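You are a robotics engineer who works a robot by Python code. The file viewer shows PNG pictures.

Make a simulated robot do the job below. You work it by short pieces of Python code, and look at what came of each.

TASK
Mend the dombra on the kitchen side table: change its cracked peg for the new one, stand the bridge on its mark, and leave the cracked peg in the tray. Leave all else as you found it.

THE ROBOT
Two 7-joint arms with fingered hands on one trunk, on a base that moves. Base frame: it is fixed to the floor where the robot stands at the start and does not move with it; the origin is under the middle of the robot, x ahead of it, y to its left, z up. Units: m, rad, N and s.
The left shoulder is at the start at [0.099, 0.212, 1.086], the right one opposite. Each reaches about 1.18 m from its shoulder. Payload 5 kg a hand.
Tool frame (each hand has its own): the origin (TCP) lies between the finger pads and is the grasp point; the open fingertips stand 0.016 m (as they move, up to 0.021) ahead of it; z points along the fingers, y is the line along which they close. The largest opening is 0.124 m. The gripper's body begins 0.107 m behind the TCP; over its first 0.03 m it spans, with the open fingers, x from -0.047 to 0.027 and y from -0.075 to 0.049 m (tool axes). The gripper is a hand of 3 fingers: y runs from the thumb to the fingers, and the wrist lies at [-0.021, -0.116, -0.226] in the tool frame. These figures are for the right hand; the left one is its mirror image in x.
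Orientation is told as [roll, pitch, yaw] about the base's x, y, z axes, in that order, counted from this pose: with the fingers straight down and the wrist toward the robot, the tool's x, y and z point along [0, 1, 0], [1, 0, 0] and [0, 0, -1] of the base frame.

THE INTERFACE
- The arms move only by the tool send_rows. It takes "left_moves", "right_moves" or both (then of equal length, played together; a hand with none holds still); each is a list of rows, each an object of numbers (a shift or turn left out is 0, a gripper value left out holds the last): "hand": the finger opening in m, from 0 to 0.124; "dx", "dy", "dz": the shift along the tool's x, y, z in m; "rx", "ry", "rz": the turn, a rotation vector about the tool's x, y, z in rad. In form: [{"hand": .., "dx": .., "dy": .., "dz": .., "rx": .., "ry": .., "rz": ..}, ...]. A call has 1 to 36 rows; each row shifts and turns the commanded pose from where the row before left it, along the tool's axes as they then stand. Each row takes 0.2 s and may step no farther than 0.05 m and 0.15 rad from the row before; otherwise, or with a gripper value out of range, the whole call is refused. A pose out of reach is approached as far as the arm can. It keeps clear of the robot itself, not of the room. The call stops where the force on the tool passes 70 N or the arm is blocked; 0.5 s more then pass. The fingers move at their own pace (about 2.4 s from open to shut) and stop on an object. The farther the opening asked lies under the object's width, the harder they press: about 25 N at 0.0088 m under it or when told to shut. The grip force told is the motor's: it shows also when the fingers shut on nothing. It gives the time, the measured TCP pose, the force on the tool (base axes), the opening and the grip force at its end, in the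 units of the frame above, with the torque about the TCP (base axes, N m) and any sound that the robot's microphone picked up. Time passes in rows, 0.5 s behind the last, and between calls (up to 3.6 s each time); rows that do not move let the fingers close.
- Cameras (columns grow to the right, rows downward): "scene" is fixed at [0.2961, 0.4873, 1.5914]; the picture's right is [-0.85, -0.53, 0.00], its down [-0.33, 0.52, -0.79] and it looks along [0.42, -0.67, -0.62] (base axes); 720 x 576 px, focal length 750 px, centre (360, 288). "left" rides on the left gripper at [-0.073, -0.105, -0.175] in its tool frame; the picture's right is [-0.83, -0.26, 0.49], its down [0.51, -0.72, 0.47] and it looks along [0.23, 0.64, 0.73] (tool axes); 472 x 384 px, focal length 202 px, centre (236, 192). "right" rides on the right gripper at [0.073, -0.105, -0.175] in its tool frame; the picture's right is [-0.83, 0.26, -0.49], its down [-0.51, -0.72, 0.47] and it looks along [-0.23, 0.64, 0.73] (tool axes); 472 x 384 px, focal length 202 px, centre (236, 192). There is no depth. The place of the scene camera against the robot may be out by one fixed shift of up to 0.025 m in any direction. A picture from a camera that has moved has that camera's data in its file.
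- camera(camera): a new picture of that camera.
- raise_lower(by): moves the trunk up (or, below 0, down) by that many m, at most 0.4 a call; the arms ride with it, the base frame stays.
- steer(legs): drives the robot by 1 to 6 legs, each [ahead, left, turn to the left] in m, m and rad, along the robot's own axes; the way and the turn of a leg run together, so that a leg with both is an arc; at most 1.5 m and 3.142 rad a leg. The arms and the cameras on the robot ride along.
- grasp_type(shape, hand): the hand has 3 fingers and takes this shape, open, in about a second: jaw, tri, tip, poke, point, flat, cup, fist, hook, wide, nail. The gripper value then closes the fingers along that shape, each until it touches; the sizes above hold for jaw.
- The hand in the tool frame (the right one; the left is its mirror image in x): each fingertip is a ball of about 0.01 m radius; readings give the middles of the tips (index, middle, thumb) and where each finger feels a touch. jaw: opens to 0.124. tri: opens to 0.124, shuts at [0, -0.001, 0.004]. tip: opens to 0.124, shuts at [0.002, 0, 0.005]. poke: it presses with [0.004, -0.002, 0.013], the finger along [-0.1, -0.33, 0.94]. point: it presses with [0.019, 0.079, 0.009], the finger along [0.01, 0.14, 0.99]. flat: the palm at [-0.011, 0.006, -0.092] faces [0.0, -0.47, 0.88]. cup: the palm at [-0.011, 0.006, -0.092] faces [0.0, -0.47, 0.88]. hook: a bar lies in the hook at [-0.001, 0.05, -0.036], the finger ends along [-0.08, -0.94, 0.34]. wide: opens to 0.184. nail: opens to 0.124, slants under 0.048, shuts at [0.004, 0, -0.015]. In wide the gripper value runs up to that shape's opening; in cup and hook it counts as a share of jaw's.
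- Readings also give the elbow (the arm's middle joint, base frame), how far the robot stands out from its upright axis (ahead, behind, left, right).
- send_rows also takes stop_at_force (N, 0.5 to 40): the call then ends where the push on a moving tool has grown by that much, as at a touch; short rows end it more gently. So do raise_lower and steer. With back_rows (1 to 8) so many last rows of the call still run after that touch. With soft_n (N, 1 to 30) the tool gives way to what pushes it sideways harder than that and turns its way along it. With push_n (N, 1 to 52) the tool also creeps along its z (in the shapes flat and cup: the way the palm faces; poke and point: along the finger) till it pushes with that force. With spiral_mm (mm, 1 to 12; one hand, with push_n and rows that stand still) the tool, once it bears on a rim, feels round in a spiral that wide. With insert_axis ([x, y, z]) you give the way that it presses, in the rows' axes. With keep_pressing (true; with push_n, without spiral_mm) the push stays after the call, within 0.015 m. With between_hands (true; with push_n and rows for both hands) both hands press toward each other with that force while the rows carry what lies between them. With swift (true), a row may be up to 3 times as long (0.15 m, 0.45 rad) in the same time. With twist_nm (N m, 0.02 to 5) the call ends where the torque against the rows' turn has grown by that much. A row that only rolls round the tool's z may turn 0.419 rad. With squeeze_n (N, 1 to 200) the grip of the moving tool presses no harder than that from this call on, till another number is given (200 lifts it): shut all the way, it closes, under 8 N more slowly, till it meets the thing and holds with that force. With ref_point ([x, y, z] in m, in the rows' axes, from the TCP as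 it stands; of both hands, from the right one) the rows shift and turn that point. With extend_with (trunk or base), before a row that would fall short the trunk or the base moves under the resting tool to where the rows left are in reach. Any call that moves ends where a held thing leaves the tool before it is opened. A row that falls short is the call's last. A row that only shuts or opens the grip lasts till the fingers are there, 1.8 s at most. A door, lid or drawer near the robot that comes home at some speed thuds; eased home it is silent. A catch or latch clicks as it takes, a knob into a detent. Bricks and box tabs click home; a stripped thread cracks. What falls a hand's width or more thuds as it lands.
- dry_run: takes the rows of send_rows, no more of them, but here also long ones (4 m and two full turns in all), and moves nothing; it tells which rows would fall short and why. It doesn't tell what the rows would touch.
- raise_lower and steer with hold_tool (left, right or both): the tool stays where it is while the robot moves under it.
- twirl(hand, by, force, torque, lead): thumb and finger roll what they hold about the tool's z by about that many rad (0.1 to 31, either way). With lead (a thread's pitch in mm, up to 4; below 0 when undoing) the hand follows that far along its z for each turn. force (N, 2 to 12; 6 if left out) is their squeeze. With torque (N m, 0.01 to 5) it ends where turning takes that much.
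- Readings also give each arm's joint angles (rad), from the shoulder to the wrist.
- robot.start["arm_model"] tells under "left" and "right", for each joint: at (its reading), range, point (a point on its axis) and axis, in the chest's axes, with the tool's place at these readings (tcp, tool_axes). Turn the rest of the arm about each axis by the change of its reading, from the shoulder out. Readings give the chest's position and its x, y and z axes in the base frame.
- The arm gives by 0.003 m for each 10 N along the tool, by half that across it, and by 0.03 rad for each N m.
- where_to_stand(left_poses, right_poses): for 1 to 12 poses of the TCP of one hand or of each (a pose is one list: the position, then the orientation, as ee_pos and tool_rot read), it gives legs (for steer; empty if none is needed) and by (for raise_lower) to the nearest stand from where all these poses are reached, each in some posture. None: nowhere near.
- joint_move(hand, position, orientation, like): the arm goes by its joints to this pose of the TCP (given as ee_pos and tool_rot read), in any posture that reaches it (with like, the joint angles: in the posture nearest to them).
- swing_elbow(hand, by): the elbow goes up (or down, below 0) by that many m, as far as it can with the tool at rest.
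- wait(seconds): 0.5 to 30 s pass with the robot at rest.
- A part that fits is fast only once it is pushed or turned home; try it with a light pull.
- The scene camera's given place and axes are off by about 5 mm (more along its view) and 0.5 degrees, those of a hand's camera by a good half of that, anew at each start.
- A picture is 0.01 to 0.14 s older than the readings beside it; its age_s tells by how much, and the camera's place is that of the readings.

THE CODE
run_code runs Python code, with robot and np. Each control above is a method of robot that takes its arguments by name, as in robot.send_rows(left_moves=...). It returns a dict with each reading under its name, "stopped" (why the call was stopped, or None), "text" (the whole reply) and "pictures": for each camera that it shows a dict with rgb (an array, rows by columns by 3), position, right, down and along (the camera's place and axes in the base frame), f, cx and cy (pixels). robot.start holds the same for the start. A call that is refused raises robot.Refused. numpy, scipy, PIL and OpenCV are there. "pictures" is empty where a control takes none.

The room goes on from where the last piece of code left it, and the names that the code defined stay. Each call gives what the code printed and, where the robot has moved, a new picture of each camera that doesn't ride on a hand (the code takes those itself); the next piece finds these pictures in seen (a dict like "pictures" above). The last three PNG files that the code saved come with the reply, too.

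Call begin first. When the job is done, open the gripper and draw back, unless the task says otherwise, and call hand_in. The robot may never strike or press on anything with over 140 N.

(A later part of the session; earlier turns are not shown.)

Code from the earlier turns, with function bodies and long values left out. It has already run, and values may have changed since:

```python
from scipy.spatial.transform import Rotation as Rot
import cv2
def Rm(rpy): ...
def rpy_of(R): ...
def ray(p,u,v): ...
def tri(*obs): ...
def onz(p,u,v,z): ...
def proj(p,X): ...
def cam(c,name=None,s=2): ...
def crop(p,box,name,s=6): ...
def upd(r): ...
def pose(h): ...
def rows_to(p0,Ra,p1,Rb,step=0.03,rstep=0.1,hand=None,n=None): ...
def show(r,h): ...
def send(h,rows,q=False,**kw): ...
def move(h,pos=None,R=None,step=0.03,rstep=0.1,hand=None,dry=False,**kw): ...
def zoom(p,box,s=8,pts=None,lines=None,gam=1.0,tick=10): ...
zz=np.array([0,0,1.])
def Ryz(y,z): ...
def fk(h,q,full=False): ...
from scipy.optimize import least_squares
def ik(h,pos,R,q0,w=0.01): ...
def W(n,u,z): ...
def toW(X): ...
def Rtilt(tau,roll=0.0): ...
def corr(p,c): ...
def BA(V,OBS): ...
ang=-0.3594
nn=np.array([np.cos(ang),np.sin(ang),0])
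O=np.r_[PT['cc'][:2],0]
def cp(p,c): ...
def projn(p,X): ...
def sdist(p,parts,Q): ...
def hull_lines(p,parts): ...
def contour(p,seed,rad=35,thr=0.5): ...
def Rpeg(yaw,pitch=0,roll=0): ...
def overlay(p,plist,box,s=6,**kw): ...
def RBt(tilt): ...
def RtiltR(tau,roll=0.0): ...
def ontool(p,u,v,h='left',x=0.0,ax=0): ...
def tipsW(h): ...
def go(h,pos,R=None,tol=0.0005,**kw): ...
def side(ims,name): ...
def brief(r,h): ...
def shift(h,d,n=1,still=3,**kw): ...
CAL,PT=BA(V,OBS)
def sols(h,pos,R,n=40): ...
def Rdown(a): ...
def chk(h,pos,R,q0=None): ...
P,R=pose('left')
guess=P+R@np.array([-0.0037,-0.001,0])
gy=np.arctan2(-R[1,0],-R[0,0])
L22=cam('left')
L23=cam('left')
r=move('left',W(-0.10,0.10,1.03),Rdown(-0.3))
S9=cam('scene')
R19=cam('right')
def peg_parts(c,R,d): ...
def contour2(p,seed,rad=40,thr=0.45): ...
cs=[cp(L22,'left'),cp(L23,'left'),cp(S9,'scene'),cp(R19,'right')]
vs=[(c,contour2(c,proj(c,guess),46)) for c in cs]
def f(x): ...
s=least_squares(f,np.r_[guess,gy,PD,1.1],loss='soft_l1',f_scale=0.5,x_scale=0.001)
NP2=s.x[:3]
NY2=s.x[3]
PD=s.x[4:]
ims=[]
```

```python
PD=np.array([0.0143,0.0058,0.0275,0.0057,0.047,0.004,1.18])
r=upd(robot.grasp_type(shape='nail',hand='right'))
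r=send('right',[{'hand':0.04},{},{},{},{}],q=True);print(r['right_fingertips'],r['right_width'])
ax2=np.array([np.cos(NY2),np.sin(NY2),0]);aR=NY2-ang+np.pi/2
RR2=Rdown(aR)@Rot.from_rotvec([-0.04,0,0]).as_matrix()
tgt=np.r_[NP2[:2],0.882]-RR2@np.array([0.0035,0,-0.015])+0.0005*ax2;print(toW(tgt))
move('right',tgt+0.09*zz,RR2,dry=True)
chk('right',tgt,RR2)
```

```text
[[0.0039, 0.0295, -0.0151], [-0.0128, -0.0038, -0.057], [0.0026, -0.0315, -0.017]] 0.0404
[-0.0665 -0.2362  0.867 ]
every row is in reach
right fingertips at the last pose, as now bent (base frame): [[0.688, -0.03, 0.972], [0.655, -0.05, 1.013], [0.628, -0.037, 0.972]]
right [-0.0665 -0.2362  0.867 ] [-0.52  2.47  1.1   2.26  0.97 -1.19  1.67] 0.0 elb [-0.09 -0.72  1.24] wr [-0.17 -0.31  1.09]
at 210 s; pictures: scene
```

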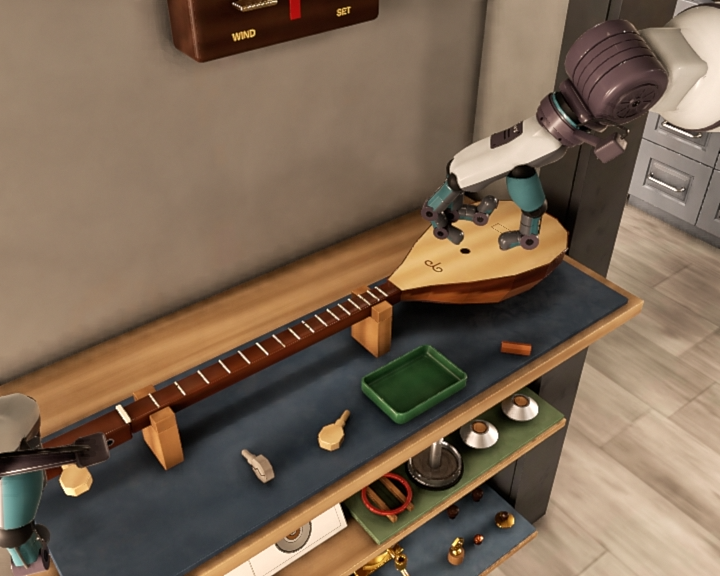

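```python
r=move('right',tgt+0.15*zz,RR2);print(r['right_joint angles'],toW(r['right_elbow']))
r=go('right',tgt+0.02*zz,RR2,step=0.012,stop_at_force=5,tol=0.001);print(r['right_joint angles'],toW(r['right_elbow']))
R20=cam('right');S10=cam('scene')
c=cp(R20,'right');c2=cp(S10,'scene');pl=peg_parts(NP2,Rpeg(NY2),PD)
side([zoom(c,(170,170,300,300),6,pts=tipsW('right'),lines=hull_lines(c,pl)),zoom(c2,(280,370,390,470),7,pts=tipsW('right'),lines=hull_lines(c2,pl))],'a')
```

```text
t 211.7 stop None | right [0.6579, -0.0363, 1.0161] [0.0, -0.037, 0.094] F [-0.5, -0.5, 0.0] T [0.03, -0.01, -0.03] w 0.0404 g 0.1
[-0.209, 2.485, 1.11, 2.192, 1.349, -1.143, 1.496] [-0.1453 -0.7394  1.3442]
right W [-0.0669 -0.2364  0.8854] t 218.7 stop None | right [0.6579, -0.0378, 0.8854] [-0.006, -0.04, 0.094] F [-0.1, 0.0, 1.6] T [-0.02, 0.03, -0.01] w 0.0404 g 0.1
[-0.496, 2.473, 1.119, 2.253, 1.016, -1.197, 1.646] [-0.0946 -0.722   1.2457]
at 219 s; pictures: scene, a.png
```

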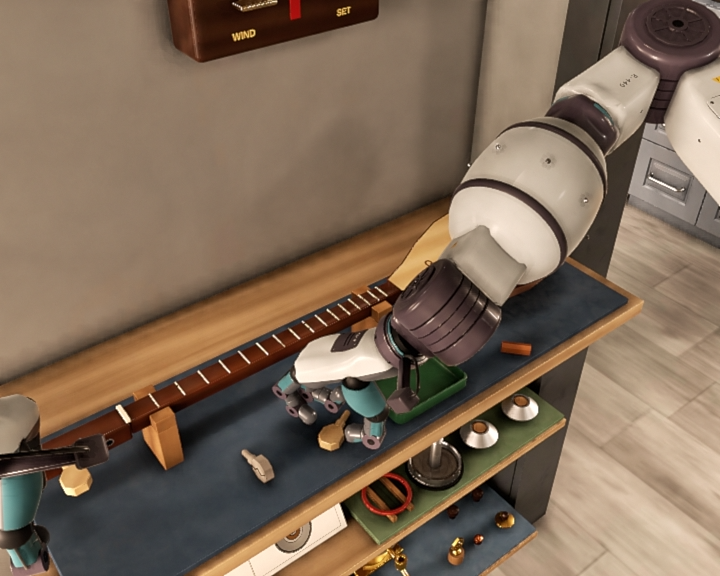

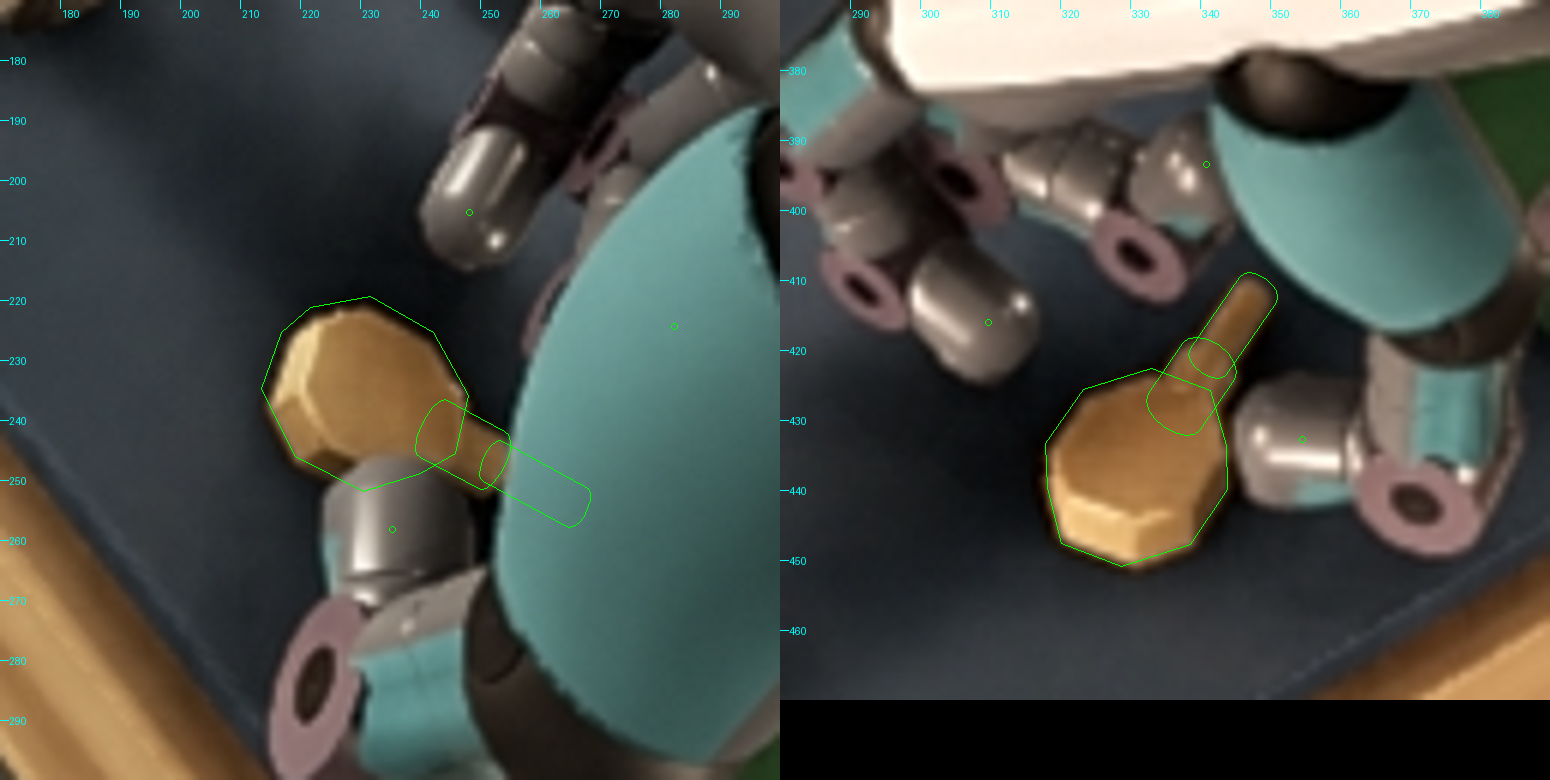

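```python
r=shift('right',-0.013*zz+0.0005*nn,5,still=3,stop_at_force=4)
for i in range(8):
    r=shift('right',-0.0015*zz,1,still=3,stop_at_force=5)
    if r['stopped'] or r['right_mean force'][2]>1.2: break
r=send('right',[{'hand':0.0},{},{}],q=True,squeeze_n=5,push_n=3);brief(r,'right');print(r['right_fingertips'])
R21=cam('right');S11=cam('scene');GR=pose('right')
r=shift('right',0.012*zz,2,still=3);print(r['right_fingertips'])
R22=cam('right');S12=cam('scene')
side([zoom(R21,(190,180,290,280),6),zoom(R22,(190,180,290,280),6)],'a')
side([zoom(S11,(280,370,390,470),6),zoom(S12,(280,370,390,470),6)],'b')
```

```text
t 220.4 None W [-0.0652 -0.2377  0.8739] Fnuz [ 0.4 -0.1 -0.2] Tnuz [ 0.01 -0.02 -0.01] w 0.0404 g 0.1 None []
t 221.4 None W [-0.0644 -0.2378  0.8715] Fnuz [-0.1 -0.3  0.1] Tnuz [0. 0. 0.] w 0.0404 g 0.0 None []
t 222.4 None W [-0.0651 -0.2371  0.8701] Fnuz [ 0.1 -0.5  0. ] Tnuz [ 0.01 -0.01  0.02] w 0.0404 g 0.1 None []
t 223.4 None W [-0.0654 -0.2367  0.8687] Fnuz [-0.  -0.2  0.3] Tnuz [0.03 0.   0.04] w 0.0404 g 0.1 None []
t 224.4 None W [-0.0643 -0.2363  0.8679] Fnuz [0.1 0.1 0.1] Tnuz [0.02 0.01 0.02] w 0.0404 g 0.0 None []
t 225.7 None W [-0.0644 -0.2361  0.8674] Fnuz [-0.  -0.2  3.1] Tnuz [-0.03  0.1   0.01] w 0.04 g 0.0 [None, None, [0.0029, -0.0318, -0.0052]] []
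t 227.2 None W [-0.0645 -0.2361  0.8674] Fnuz [ 0.3 -0.3  2.9] Tnuz [ 0.01 -0.01 -0.02] w 0.0227 g 4.8 [[0.0064, 0.0132, -0.0108], None, [0.0028, -0.0177, -0.0156]] []
[[0.0049, 0.0197, -0.014], [-0.0131, -0.0049, -0.0609], [0.0032, -0.0242, -0.0172]]
t 228.4 None W [-0.0662 -0.2367  0.8775] Fnuz [-0.2 -0.3 -0.1] Tnuz [-0.01 -0.    0.  ] w 0.0221 g 5.1 [[0.0045, 0.0127, -0.0138], None, [0.0025, -0.0152, -0.0161]] []
[[0.0049, 0.0197, -0.014], [-0.0136, -0.004, -0.0693], [0.0032, -0.0242, -0.0172]]
at 228 s; pictures: scene, a.png, b.png
```

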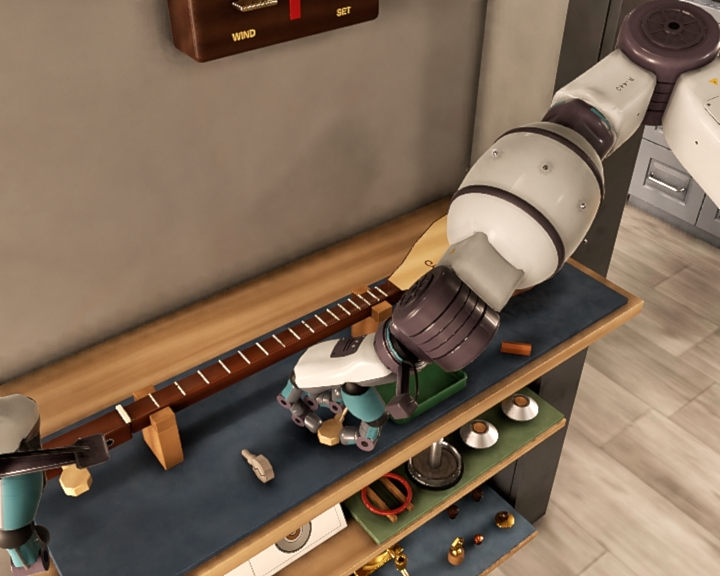

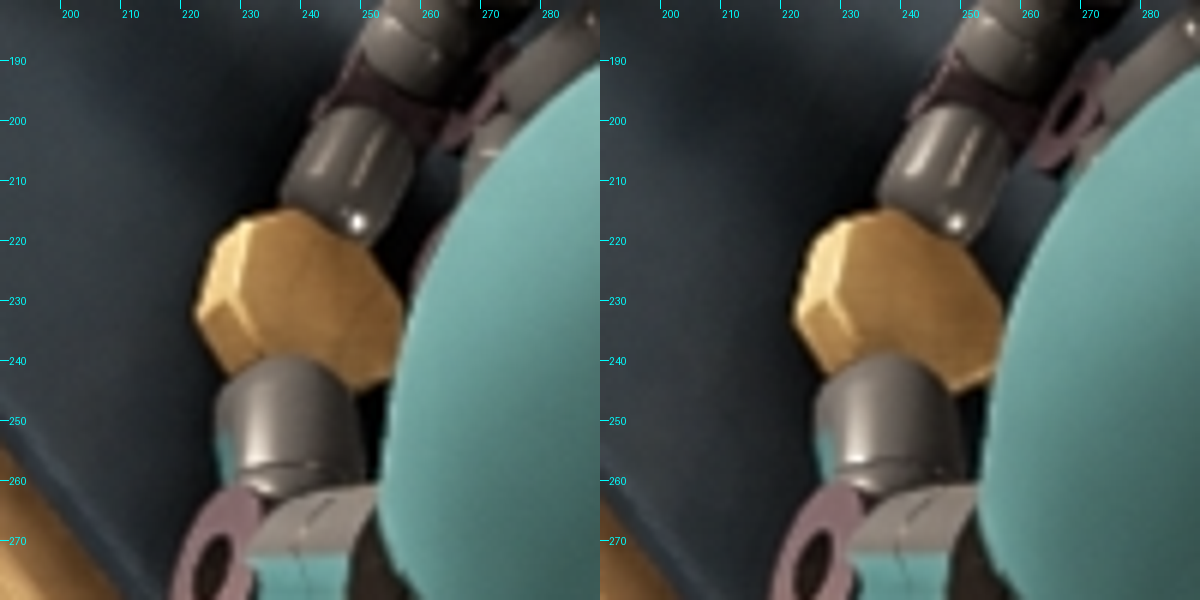

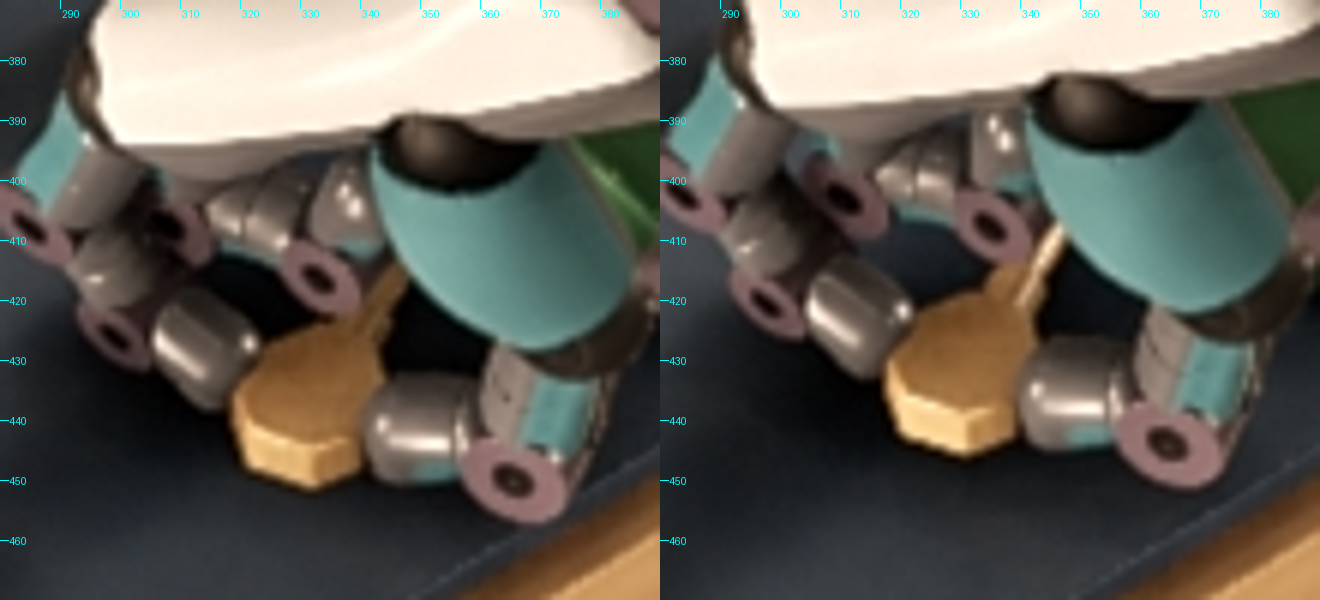

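```python
Pg,Rg=GR
Rp_t=Rg.T@Rpeg(NY2);cp_t=np.array([0.003,-0.0013,-0.0096])
print(Rg.T@(np.r_[NP2[:2],0.877]-Pg))
HY=ang-0.4;HC=W(-0.055,-0.23,0.96)
RH=Rpeg(HY)@Rp_t.T;PH=HC-RH@cp_t
r=shift('right',0.05*zz,5,still=0)
r=move('right',PH,RH,step=0.01,rstep=0.06);brief(r,'right');print(r['right_joint angles'],toW(r['right_elbow']))
r=upd(robot.grasp_type(shape='tip',hand='left'))
axH=Rpeg(HY)[:,0];RLH=Ryz(-zz,axH)
r=move('left',W(-0.11,0.10,1.04),Rtilt(0.9),hand=0.024)
r=move('left',W(-0.12,0.06,1.03),RLH);print(r['left_joint angles'],toW(r['left_elbow']),r['left_fingertips'])
chk('left',HC,RLH);chk('left',HC-0.07*axH,RLH)
S13=cam('scene');R23=cam('right');L24=cam('left','l24')
```

```text
[ 0.00464882 -0.00198321 -0.00972932]
t 229.9 None W [-0.0647 -0.2362  0.9292] Fnuz [0.2 0.6 0.5] Tnuz [ 0.   -0.04  0.02] w 0.0221 g 5.1 [[0.0045, 0.0127, -0.0143], None, [0.0028, -0.0139, -0.0162]] []
t 232.6 stop None | right [0.6732, -0.0378, 0.949] [-0.009, -0.042, 0.8] F [-0.5, 0.7, -0.8] T [0.01, -0.02, -0.03] w 0.0221 g 5.0
    right_touch [[0.0046, 0.0133, -0.0143], None, [0.0034, -0.0149, -0.0162]]
t 232.6 None W [-0.0525 -0.231   0.949 ] Fnuz [-0.7  0.5 -0.8] Tnuz [ 0.02 -0.02 -0.03] w 0.0221 g 5.0 [[0.0046, 0.0133, -0.0143], None, [0.0034, -0.0149, -0.0162]] []
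[-0.431, 2.335, 1.15, 2.119, 1.466, -0.756, 0.604] [-0.1223 -0.789   1.2504]
t 237.2 stop None | left [0.7361, 0.2919, 1.0402] [0.899, 0.004, -1.932] F [-0.2, 0.0, 0.3] T [0.0, -0.03, 0.02] w 0.0237 g 0.0
    right_touch [[0.0044, 0.0128, -0.0148], None, [0.0048, -0.0156, -0.0157]]
t 242.0 stop None | left [0.7125, 0.2585, 1.03] [1.385, 1.481, -2.463] F [0.2, 0.5, 0.5] T [-0.03, 0.01, 0.02] w 0.0237 g 0.1
    right_touch [[0.0034, 0.0128, -0.0146], None, [0.0023, -0.0155, -0.0158]]
[1.428, 1.332, -0.574, 2.21, 1.562, -0.951, -3.009] [-0.7306  0.2716  1.0223] [[-0.0021, 0.0217, 0.0053], [0.013, -0.0035, -0.0562], [0.0011, -0.0237, 0.0027]]
left [-0.055 -0.23   0.96 ] [ 1.53  0.67 -0.89  2.38  0.78 -1.33 -2.52] 0.0 elb [-0.48  0.17  0.87] wr [-0.27 -0.16  1.08]
left [-0.1195 -0.2027  0.96  ] [ 1.46  0.81 -0.82  2.5   0.84 -1.3  -2.51] 0.022 elb [-0.54  0.2   0.88] wr [-0.33 -0.13  1.08]
at 242 s; pictures: scene, l24.png
```

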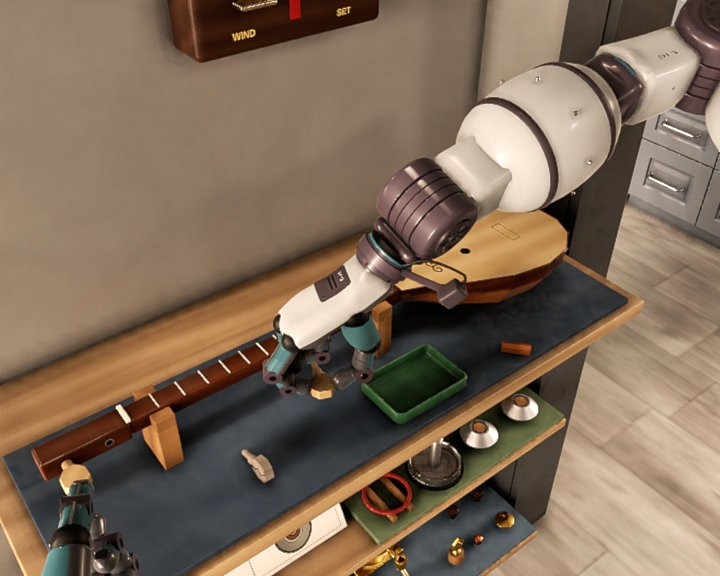

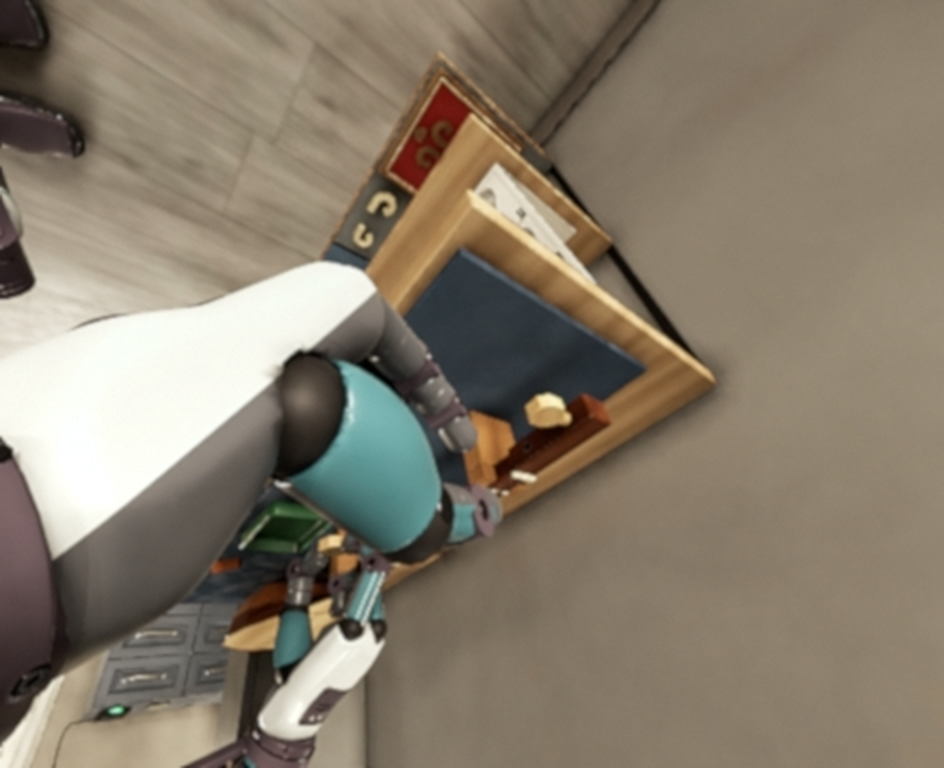

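```python
r=shift('right',0.015*nn,3,still=2)
P,R=pose('right');HC=P+R@np.array([0.004,-0.0015,-0.0096]);RPH=R@Rp_t;axH=RPH[:,0];print(toW(HC),toW(O+axH),toW(O+RPH[:,2]))
RLH=Ryz(-RPH[:,2],axH)
move('left',W(-0.10,-0.12,0.98),RLH,dry=True)
r=move('left',W(-0.10,-0.12,0.98),RLH,step=0.02);print(r['left_joint angles'],toW(r['left_elbow']))
move('left',HC-0.05*axH,RLH,dry=True)
r=go('left',HC-0.05*axH,RLH,step=0.012,stop_at_force=4,tol=0.001);print(r['left_joint angles'],toW(r['left_elbow']))
R23=cam('right');L24=cam('left')
pl=peg_parts(HC,RPH,PD);c=cp(L24,'left');c2=cp(R23,'right')
side([zoom(c,(190,190,310,310),6,pts=tipsW('left')+tipsW('right'),lines=hull_lines(c,pl)),zoom(c2,(160,170,280,290),6,pts=tipsW('left')+tipsW('right'),lines=hull_lines(c2,pl))],'a')
```

```text
t 243.1 None W [-0.0367 -0.2294  0.9485] Fnuz [ 0.5 -0.1 -0.2] Tnuz [-0.02 -0.02  0.01] w 0.0227 g 4.7 [[0.0047, 0.0136, -0.0156], None, [0.0024, -0.0155, -0.0151]] []
[-0.0412 -0.2296  0.958 ] [ 0.9179 -0.3968  0.    ] [-4.e-04 -9.e-04  1.e+00]
every row is in reach
left fingertips at the last pose, as now bent (base frame): [[0.672, 0.081, 0.958], [0.618, 0.112, 0.984], [0.67, 0.081, 1.003]]
t 245.5 stop None | left [0.6676, 0.0829, 0.9804] [2.321, 1.564, -1.59] F [-0.6, 0.1, -0.3] T [-0.02, -0.02, 0.01] w 0.0237 g 0.1
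    right_touch [[0.0039, 0.0127, -0.0153], None, [0.0032, -0.0153, -0.0161]]
[1.491, 0.998, -0.735, 2.424, 1.061, -1.138, -2.655] [-0.5984  0.2471  0.9243]
every row is in reach
left fingertips at the last pose, as now bent (base frame): [[0.653, -0.008, 0.935], [0.599, 0.024, 0.961], [0.65, -0.008, 0.98]]
left W [-0.0866 -0.21    0.9578] t 250.3 stop None | left [0.6487, -0.0062, 0.9578] [-1.24, 1.567, 1.137] F [0.4, 0.7, 0.0] T [0.02, 0.03, 0.01] w 0.0237 g 0.1
    right_touch [[0.0036, 0.0129, -0.0148], None, [0.0033, -0.015, -0.0159]]
[1.527, 0.773, -0.873, 2.452, 0.827, -1.3, -2.499] [-0.5071  0.1978  0.8781]
at 250 s; pictures: scene, a.png
```

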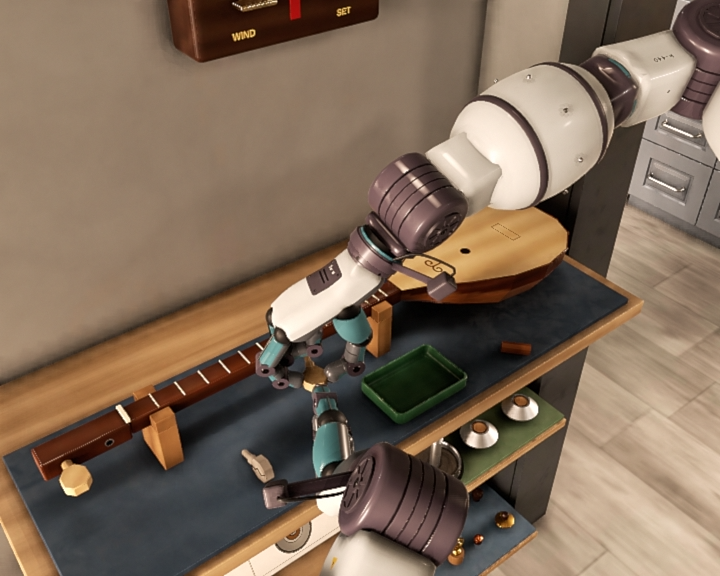

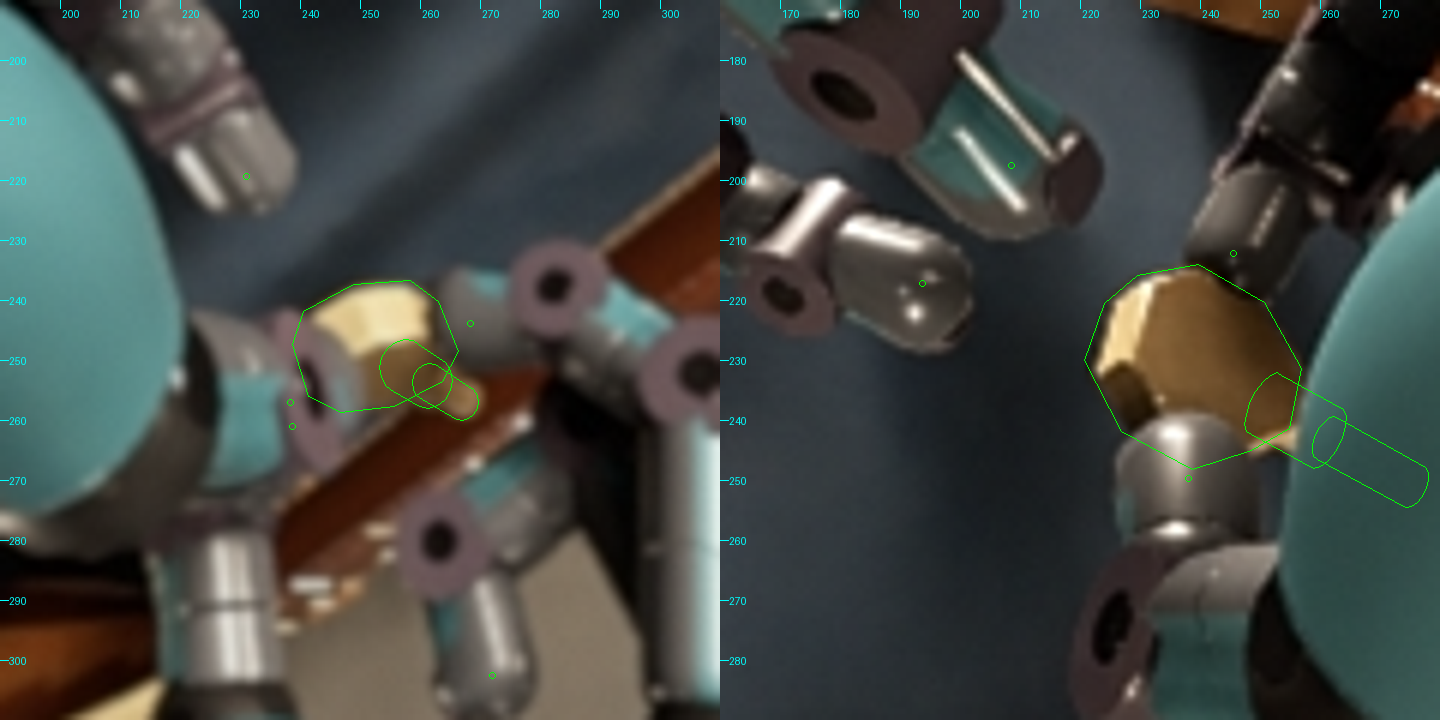

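```python
print(ontool(c,263,280,'right',x=-0.002),ontool(c,263,272.5,'right',x=-0.002),ontool(c,277,262,'right',x=-0.003))
r=send('left',[{'hand':0.018},{},{}],q=True);print(r['left_fingertips'],r['left_width'])
P,R=pose('left')
goal=HC-0.0065*axH+0.0008*R[:,0]-0.0005*zz;print(R.T@(goal-P))
r=shift('left',(goal-P)-0.015*axH,6,still=2,stop_at_force=2.5);brief(r,'right')
R24=cam('right');L25=cam('left')
c=cp(L25,'left');c2=cp(R24,'right')
side([zoom(c,(190,190,310,310),6,lines=hull_lines(c,pl)),zoom(c2,(160,170,280,290),6,lines=hull_lines(c2,pl))],'a')
```

```text
[-0.002  -0.0025 -0.0471] [-0.002   0.0002 -0.0395] [-0.003   0.0198 -0.0346]
[[-0.002, 0.0185, 0.0045], [0.0122, -0.0046, -0.0571], [0.0002, -0.0199, 0.0043]] 0.0182
[0.00083882 0.00027639 0.04298855]
t 253.4 None W [-0.0616 -0.2218  0.9561] Fnuz [ 0.1  0.2 -0.2] Tnuz [-0.06 -0.02  0.01] w 0.0181 g 0.1 None []
t 253.4 None W [-0.0367 -0.2294  0.9484] Fnuz [-0.3  0.2 -0.4] Tnuz [-0.02 -0.03  0.01] w 0.0227 g 4.5 [[0.0043, 0.0126, -0.0148], None, [0.0028, -0.0151, -0.016]] []
at 253 s; pictures: scene, a.png
```

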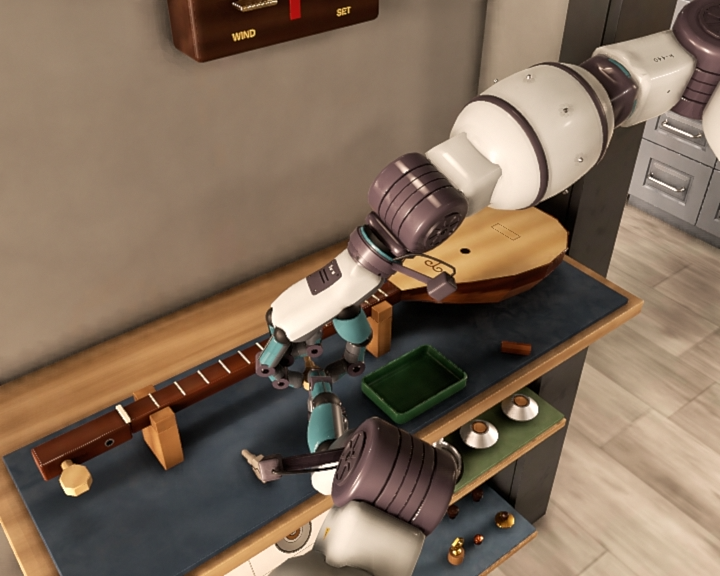

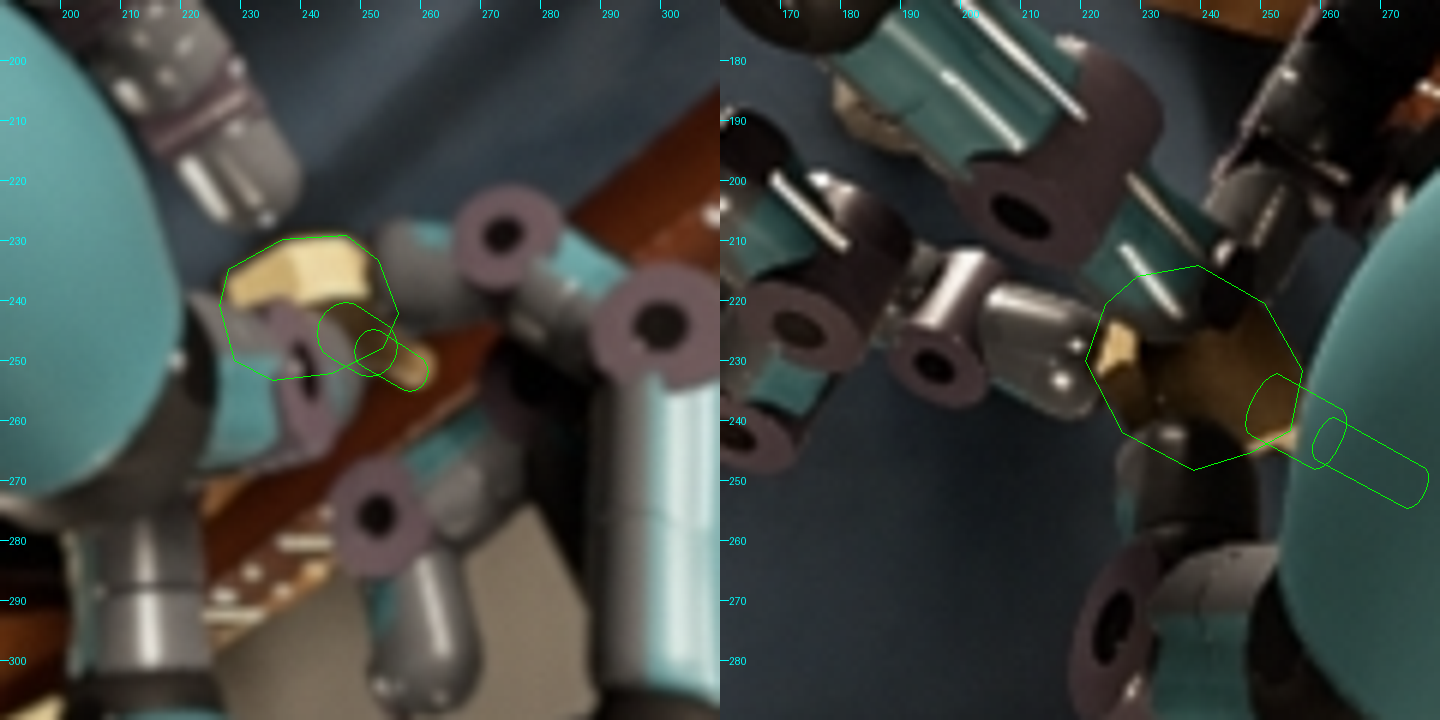

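```python
r=shift('left',0.0145*axH+0.0007*zz,6,still=3,stop_at_force=2.5);brief(r,'right')
R24=cam('right');L25=cam('left')
if not r['stopped']:
    r=send('left',[{'hand':0.0},{},{},{}],q=True,squeeze_n=6);brief(r,'left');brief(r,'right');print(r['left_fingertips'])
R25=cam('right');L26=cam('left')
side([zoom(L25,(190,190,310,310),5),zoom(L26,(190,190,310,310),5)],'a')
side([zoom(R24,(180,170,280,280),6,gam=0.7),zoom(R25,(180,170,280,280),6,gam=0.7)],'b')
```

```text
t 255.4 None W [-0.0486 -0.2262  0.9591] Fnuz [ 0.3  0.  -0.1] Tnuz [-0.03  0.01  0.01] w 0.0181 g 0.0 None []
t 255.4 None W [-0.0367 -0.2295  0.9484] Fnuz [ 0.6  0.  -0. ] Tnuz [-0.    0.01 -0.03] w 0.0227 g 5.3 [[0.0032, 0.0123, -0.0143], None, [0.0035, -0.0141, -0.0158]] []
t 257.3 None W [-0.0487 -0.2262  0.9594] Fnuz [-0.2  0.2  0.7] Tnuz [0.01 0.01 0.02] w 0.0053 g 5.6 [[-0.0031, 0.0062, 0.0046], None, [0.0005, -0.0067, 0.0038]] []
t 257.3 None W [-0.0376 -0.2297  0.949 ] Fnuz [ 0.2  0.2 -0.8] Tnuz [ 0.04 -0.01 -0.01] w 0.0227 g 5.3 [[0.0036, 0.0131, -0.0133], None, [0.0024, -0.0157, -0.0164]] []
[[-0.0027, 0.0129, 0.0048], [0.0131, -0.0043, -0.0684], [0.0001, -0.014, 0.0036]]
at 257 s; pictures: scene, a.png, b.png
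```

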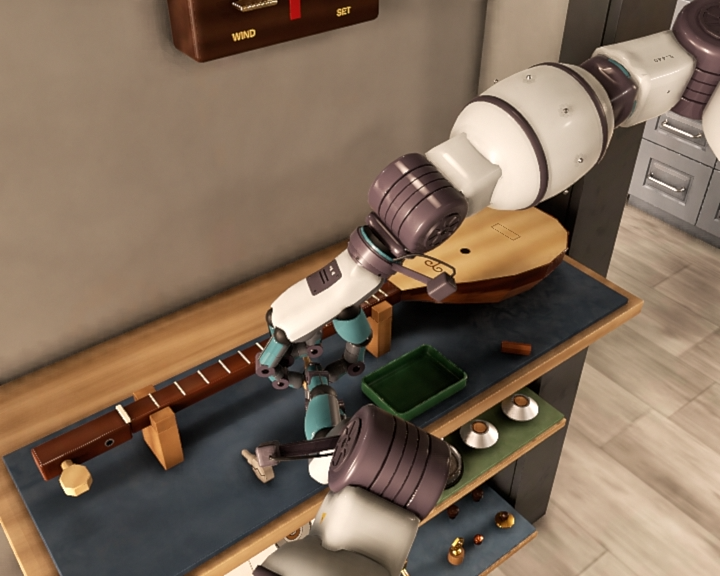

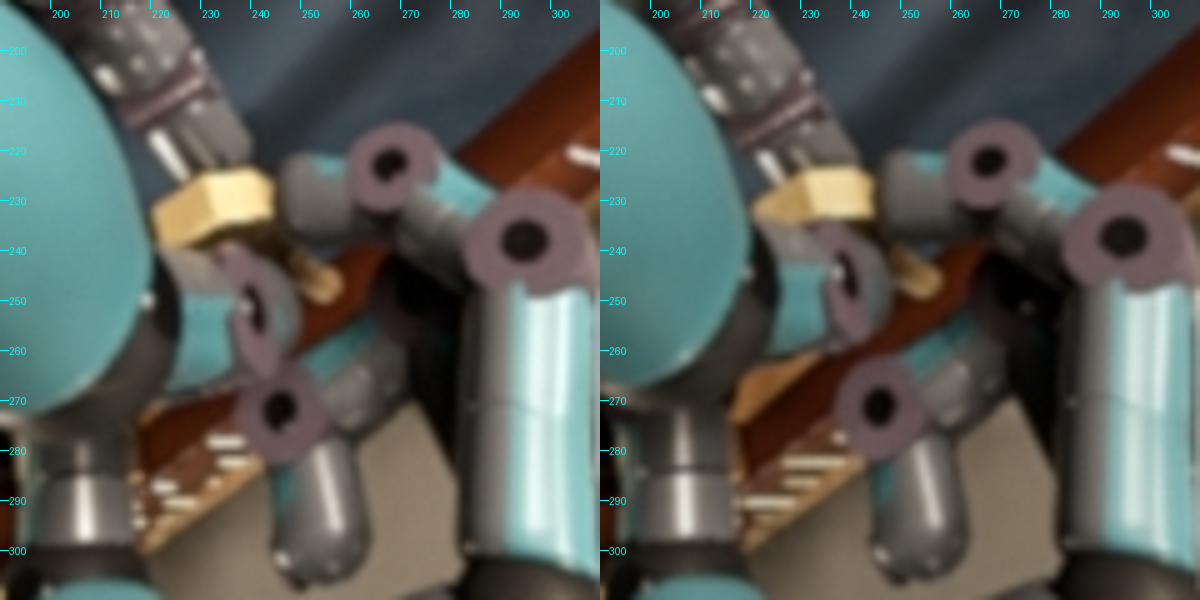

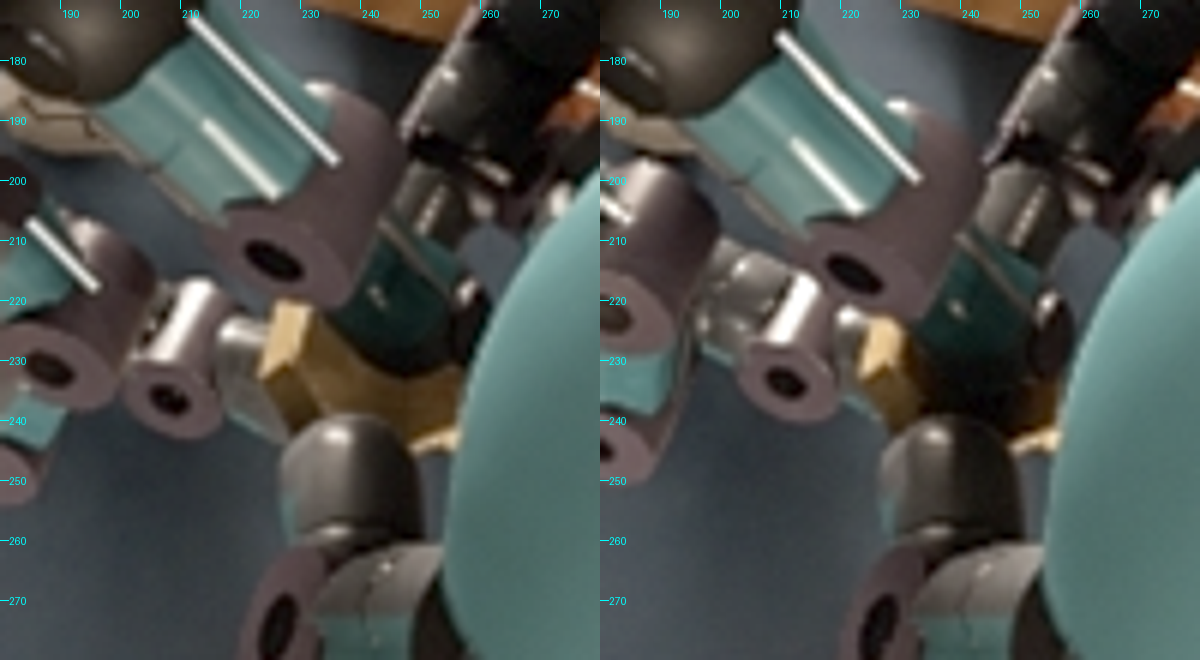

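```python
r=send('left',[{'hand':0.0},{},{}],q=True,squeeze_n=18);brief(r,'left');brief(r,'right')
r=send('right',[{'hand':0.042},{},{},{}],q=True);brief(r,'left');brief(r,'right')
r=shift('right',0.03*zz+0.008*axH,5,still=1,stop_at_force=3);brief(r,'left')
L27=cam('left');R26=cam('right')
side([zoom(L27,(190,190,310,310),6),zoom(R26,(170,170,290,290),6,gam=0.7)],'a')
```

```text
t 258.2 None W [-0.0486 -0.2265  0.9593] Fnuz [-0.1 -0.7  1.8] Tnuz [-0.06  0.03 -0.02] w 0.0053 g 18.1 [[-0.0044, 0.0061, 0.0043], None, [-0.0012, -0.0045, 0.0035]] []
t 258.2 None W [-0.0376 -0.2293  0.949 ] Fnuz [-0.2  1.  -1.4] Tnuz [ 0.04 -0.05  0.  ] w 0.0228 g 5.7 [[0.0016, 0.0137, -0.0117], None, [0.0027, -0.0153, -0.0158]] []
t 260.4 None W [-0.0487 -0.2262  0.959 ] Fnuz [0.2 0.1 0.3] Tnuz [ 0.01 -0.01  0.  ] w 0.0045 g 18.1 [[-0.0036, 0.0071, 0.0053], None, [-0.0007, -0.0051, 0.0041]] []
t 260.4 None W [-0.0376 -0.2297  0.9495] Fnuz [-0.1  0.3 -0.2] Tnuz [-0.    0.01 -0.01] w 0.0417 g 0.1 None []
t 262.1 None W [-0.0293 -0.2327  0.9791] Fnuz [-0.9  0.2  0.4] Tnuz [-0.01 -0.01 -0.01] w 0.0417 g 0.0 None []
t 262.1 None W [-0.0488 -0.2263  0.9591] Fnuz [ 0.   0.5 -0.3] Tnuz [ 0.01 -0.02 -0.03] w 0.0046 g 18.0 [[-0.0033, 0.0066, 0.0048], None, [-0.0025, -0.0051, 0.0042]] []
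at 262 s; pictures: scene, a.png
```

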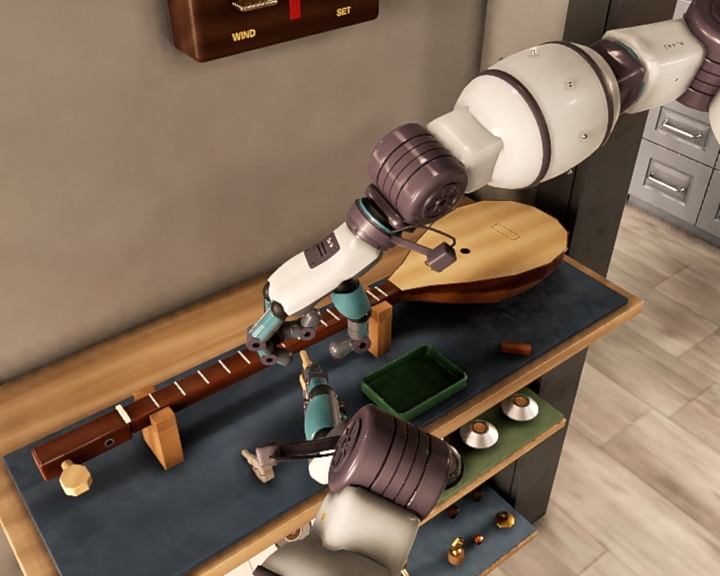

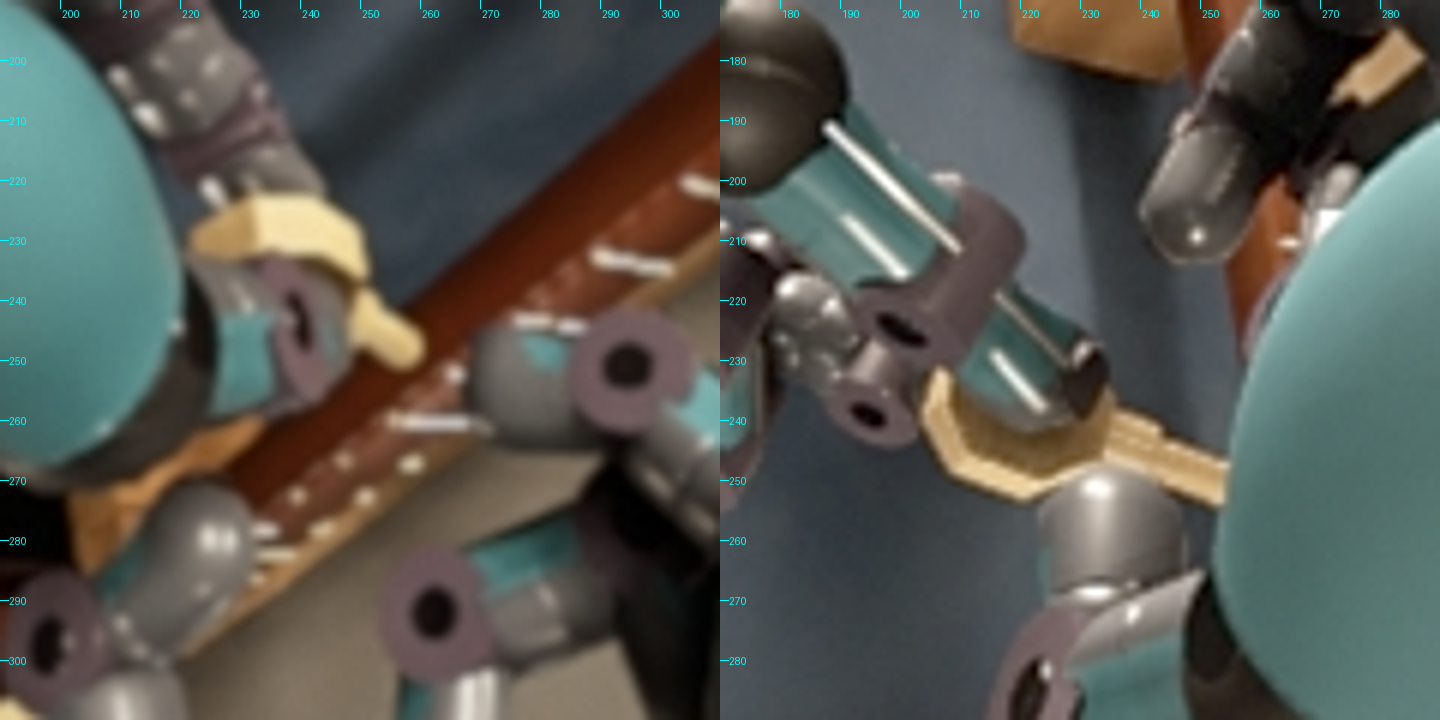

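```python
r=shift('right',0.06*zz,4,still=0)
r=send('left',[{'hand':0.0},{},{}],q=True,squeeze_n=25)
r=move('left',W(-0.07,-0.19,0.975),RLH,step=0.015)
r=move('left',W(-0.07,0.0,0.975),RBt(0.0),step=0.02);print(r['left_joint angles'])
r=upd(robot.grasp_type(shape='jaw',hand='right'))
r=go('right',W(-0.04,-0.24,1.0),RtiltR(0.9),tol=0.003)
r=go('left',W(-0.05,0.0,0.9445),RBt(0.0),step=0.01,tol=0.001)
def look3(nm='a'):
    global LL,RR_,SS
    LL=cp(cam('left'),'left');RR_=cp(cam('right'),'right');SS=cp(cam('scene'),'scene')
look3()
H=PT['peghole']
side([zoom(LL,(225,215,285,275),10,gam=0.7,pts=[H],tick=5),zoom(RR_,(220,105,270,165),10,gam=0.7,pts=[H],tick=5),zoom(SS,(95,425,155,485),10,gam=0.7,pts=[H],tick=5)],'a')
```

```text
t 263.2 None W [-0.0305 -0.2332  1.0381] Fnuz [ 0.9  0.  -0.2] Tnuz [-0.01 -0.01  0.03] w 0.0417 g 0.1 None []
t 265.0 stop None | left [0.6701, 0.0068, 0.9743] [-1.174, 1.568, 1.201] F [-0.5, -0.3, 0.2] T [0.03, 0.0, 0.0] w 0.0051 g 24.8
    left_touch [[-0.0045, 0.0059, 0.0051], None, [-0.0016, -0.0053, 0.0047]]
t 267.4 stop None | left [0.7386, 0.1842, 0.9744] [2.526, 1.568, -0.974] F [-0.8, 0.4, -0.1] T [-0.03, 0.04, 0.0] w 0.0054 g 24.8
    left_touch [[-0.0032, 0.0062, 0.0057], None, [-0.001, -0.0062, 0.0037]]
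[1.484, 1.014, -0.733, 2.347, 0.806, -1.272, -2.379]
right W [-0.0383 -0.2388  1.0009] t 270.9 stop None | right [0.6838, -0.0501, 1.0009] [-0.898, -0.004, 1.213] F [-0.6, 0.2, 0.6] T [0.02, -0.01, 0.0] w 0.1178 g 0.0
    left_touch [[-0.0013, 0.0062, 0.0051], None, [-0.0004, -0.0062, 0.0044]]
left W [-5.020e-02  3.000e-04  9.453e-01] t 272.8 stop None | left [0.7567, 0.1779, 0.9453] [2.837, 1.569, -0.664] F [-0.2, 0.2, 0.0] T [0.02, 0.0, 0.02] w 0.005 g 25.0
    left_touch [[-0.0014, 0.0058, 0.0046], None, [0.0004, -0.0058, 0.0039]]
at 273 s; pictures: scene, a.png
```

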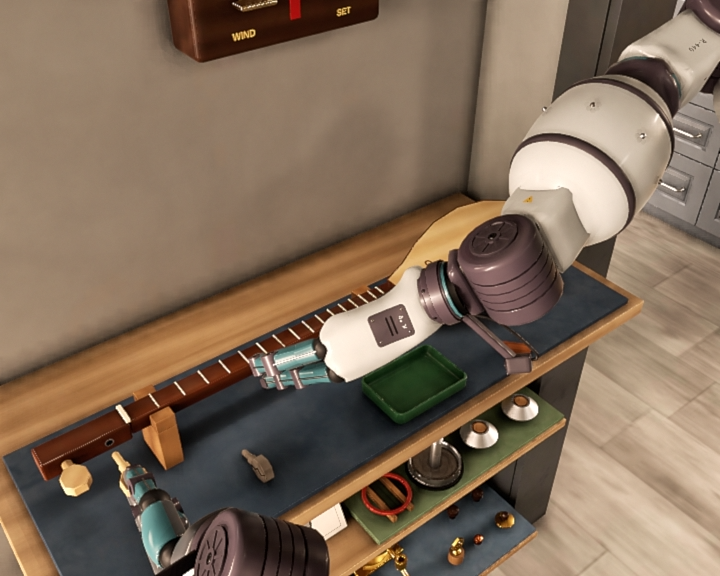

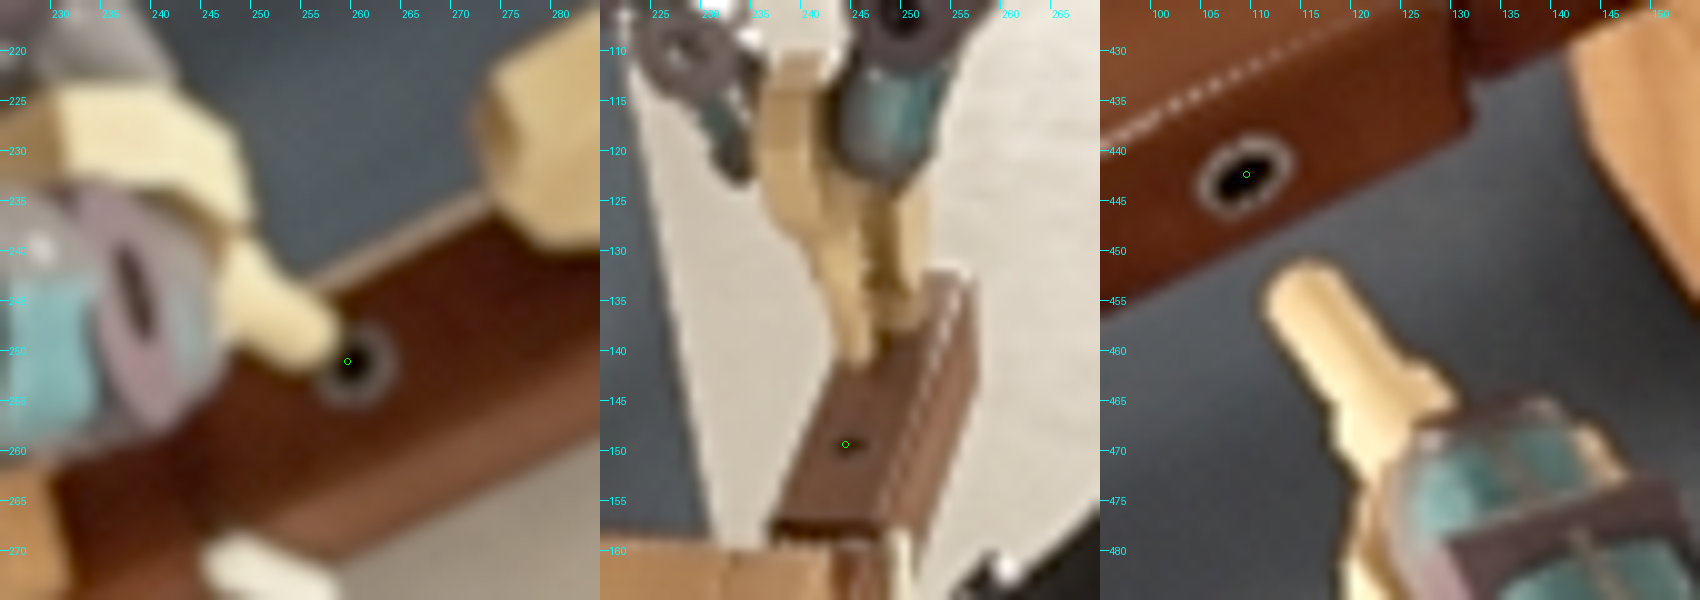

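```python
def shiftcam(p,X,uv):
    q=dict(p);d=np.array(uv)-proj(p,X);q['cx']=p['cx']+d[0];q['cy']=p['cy']+d[1];return q
cL=shiftcam(LL,H,(260.3,251.5));cR=shiftcam(RR_,H,(244.7,149.4));cS=shiftcam(SS,H,(109.5,442.4))
QL=np.array([(258.5,247),(258.8,249),(257.5,251.2),(255,252.1),(252,251.2),(256,244.8),(253.5,243.2),(235,223.5),(241.5,223.6),(245,225.8),(248.5,228.5),(250.2,235)])
QR=np.array([(243.8,141),(245.5,141.6),(247.2,140.8),(243,137),(246.8,136),(240.8,131.5),(235.5,120),(236,114.5),(236.5,125.5),(239.5,110.3)])
QS=np.array([(115.5,451),(112.5,452.2),(111.3,455),(118.8,452.2),(115,461.2),(122.2,457),(128,462.2),(118.5,469),(118.3,481)])
P,R=pose('left');c0=P+0.008*nn
def f(x):
    parts=peg_parts(x[:3],Rpeg(*x[3:6]),PD);return np.r_[sdist(cL,parts,QL),sdist(cR,parts,QR),sdist(cS,parts,QS),x[5]*5]
s=least_squares(f,np.r_[c0,ang,0,0],x_scale=[.001]*3+[.02]*3);x=s.x;Rp=Rpeg(*x[3:6]);tip=x[:3]+Rp[:,0]*PD[4]
print('centre',toW(x[:3]),'tip',toW(tip),'hole',toW(H),'yaw,pitch,roll',(x[3:6]-[ang,0,0]).round(3),s.fun.round(1))
pl=peg_parts(x[:3],Rp,PD)
side([overlay(cL,[pl],(225,215,285,275),10,gam=0.7),overlay(cR,[pl],(220,105,270,165),10,gam=0.7),overlay(cS,[pl],(95,425,155,485),10,gam=0.7)],'a')
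```

```text
centre [-4.180e-02  2.000e-04  9.456e-01] tip [0.0051 0.0022 0.948 ] hole [ 2.560e-02 -1.000e-04  9.448e-01] yaw,pitch,roll [ 0.042 -0.05   0.055] [ 0.1  0.1 -0.   0.2  0.8  0.2  0.2  0.  -0.1  0.1  0.1  0.  -0.2  0.
  0.1 -0.3  0.2 -0.   0.  -0.2  0.2 -1.1 -0.8 -0.3 -0.1  0.1  0.3  0.1
  0.1  0.3  0.1  0.3]
at 273 s; pictures: a.png
```

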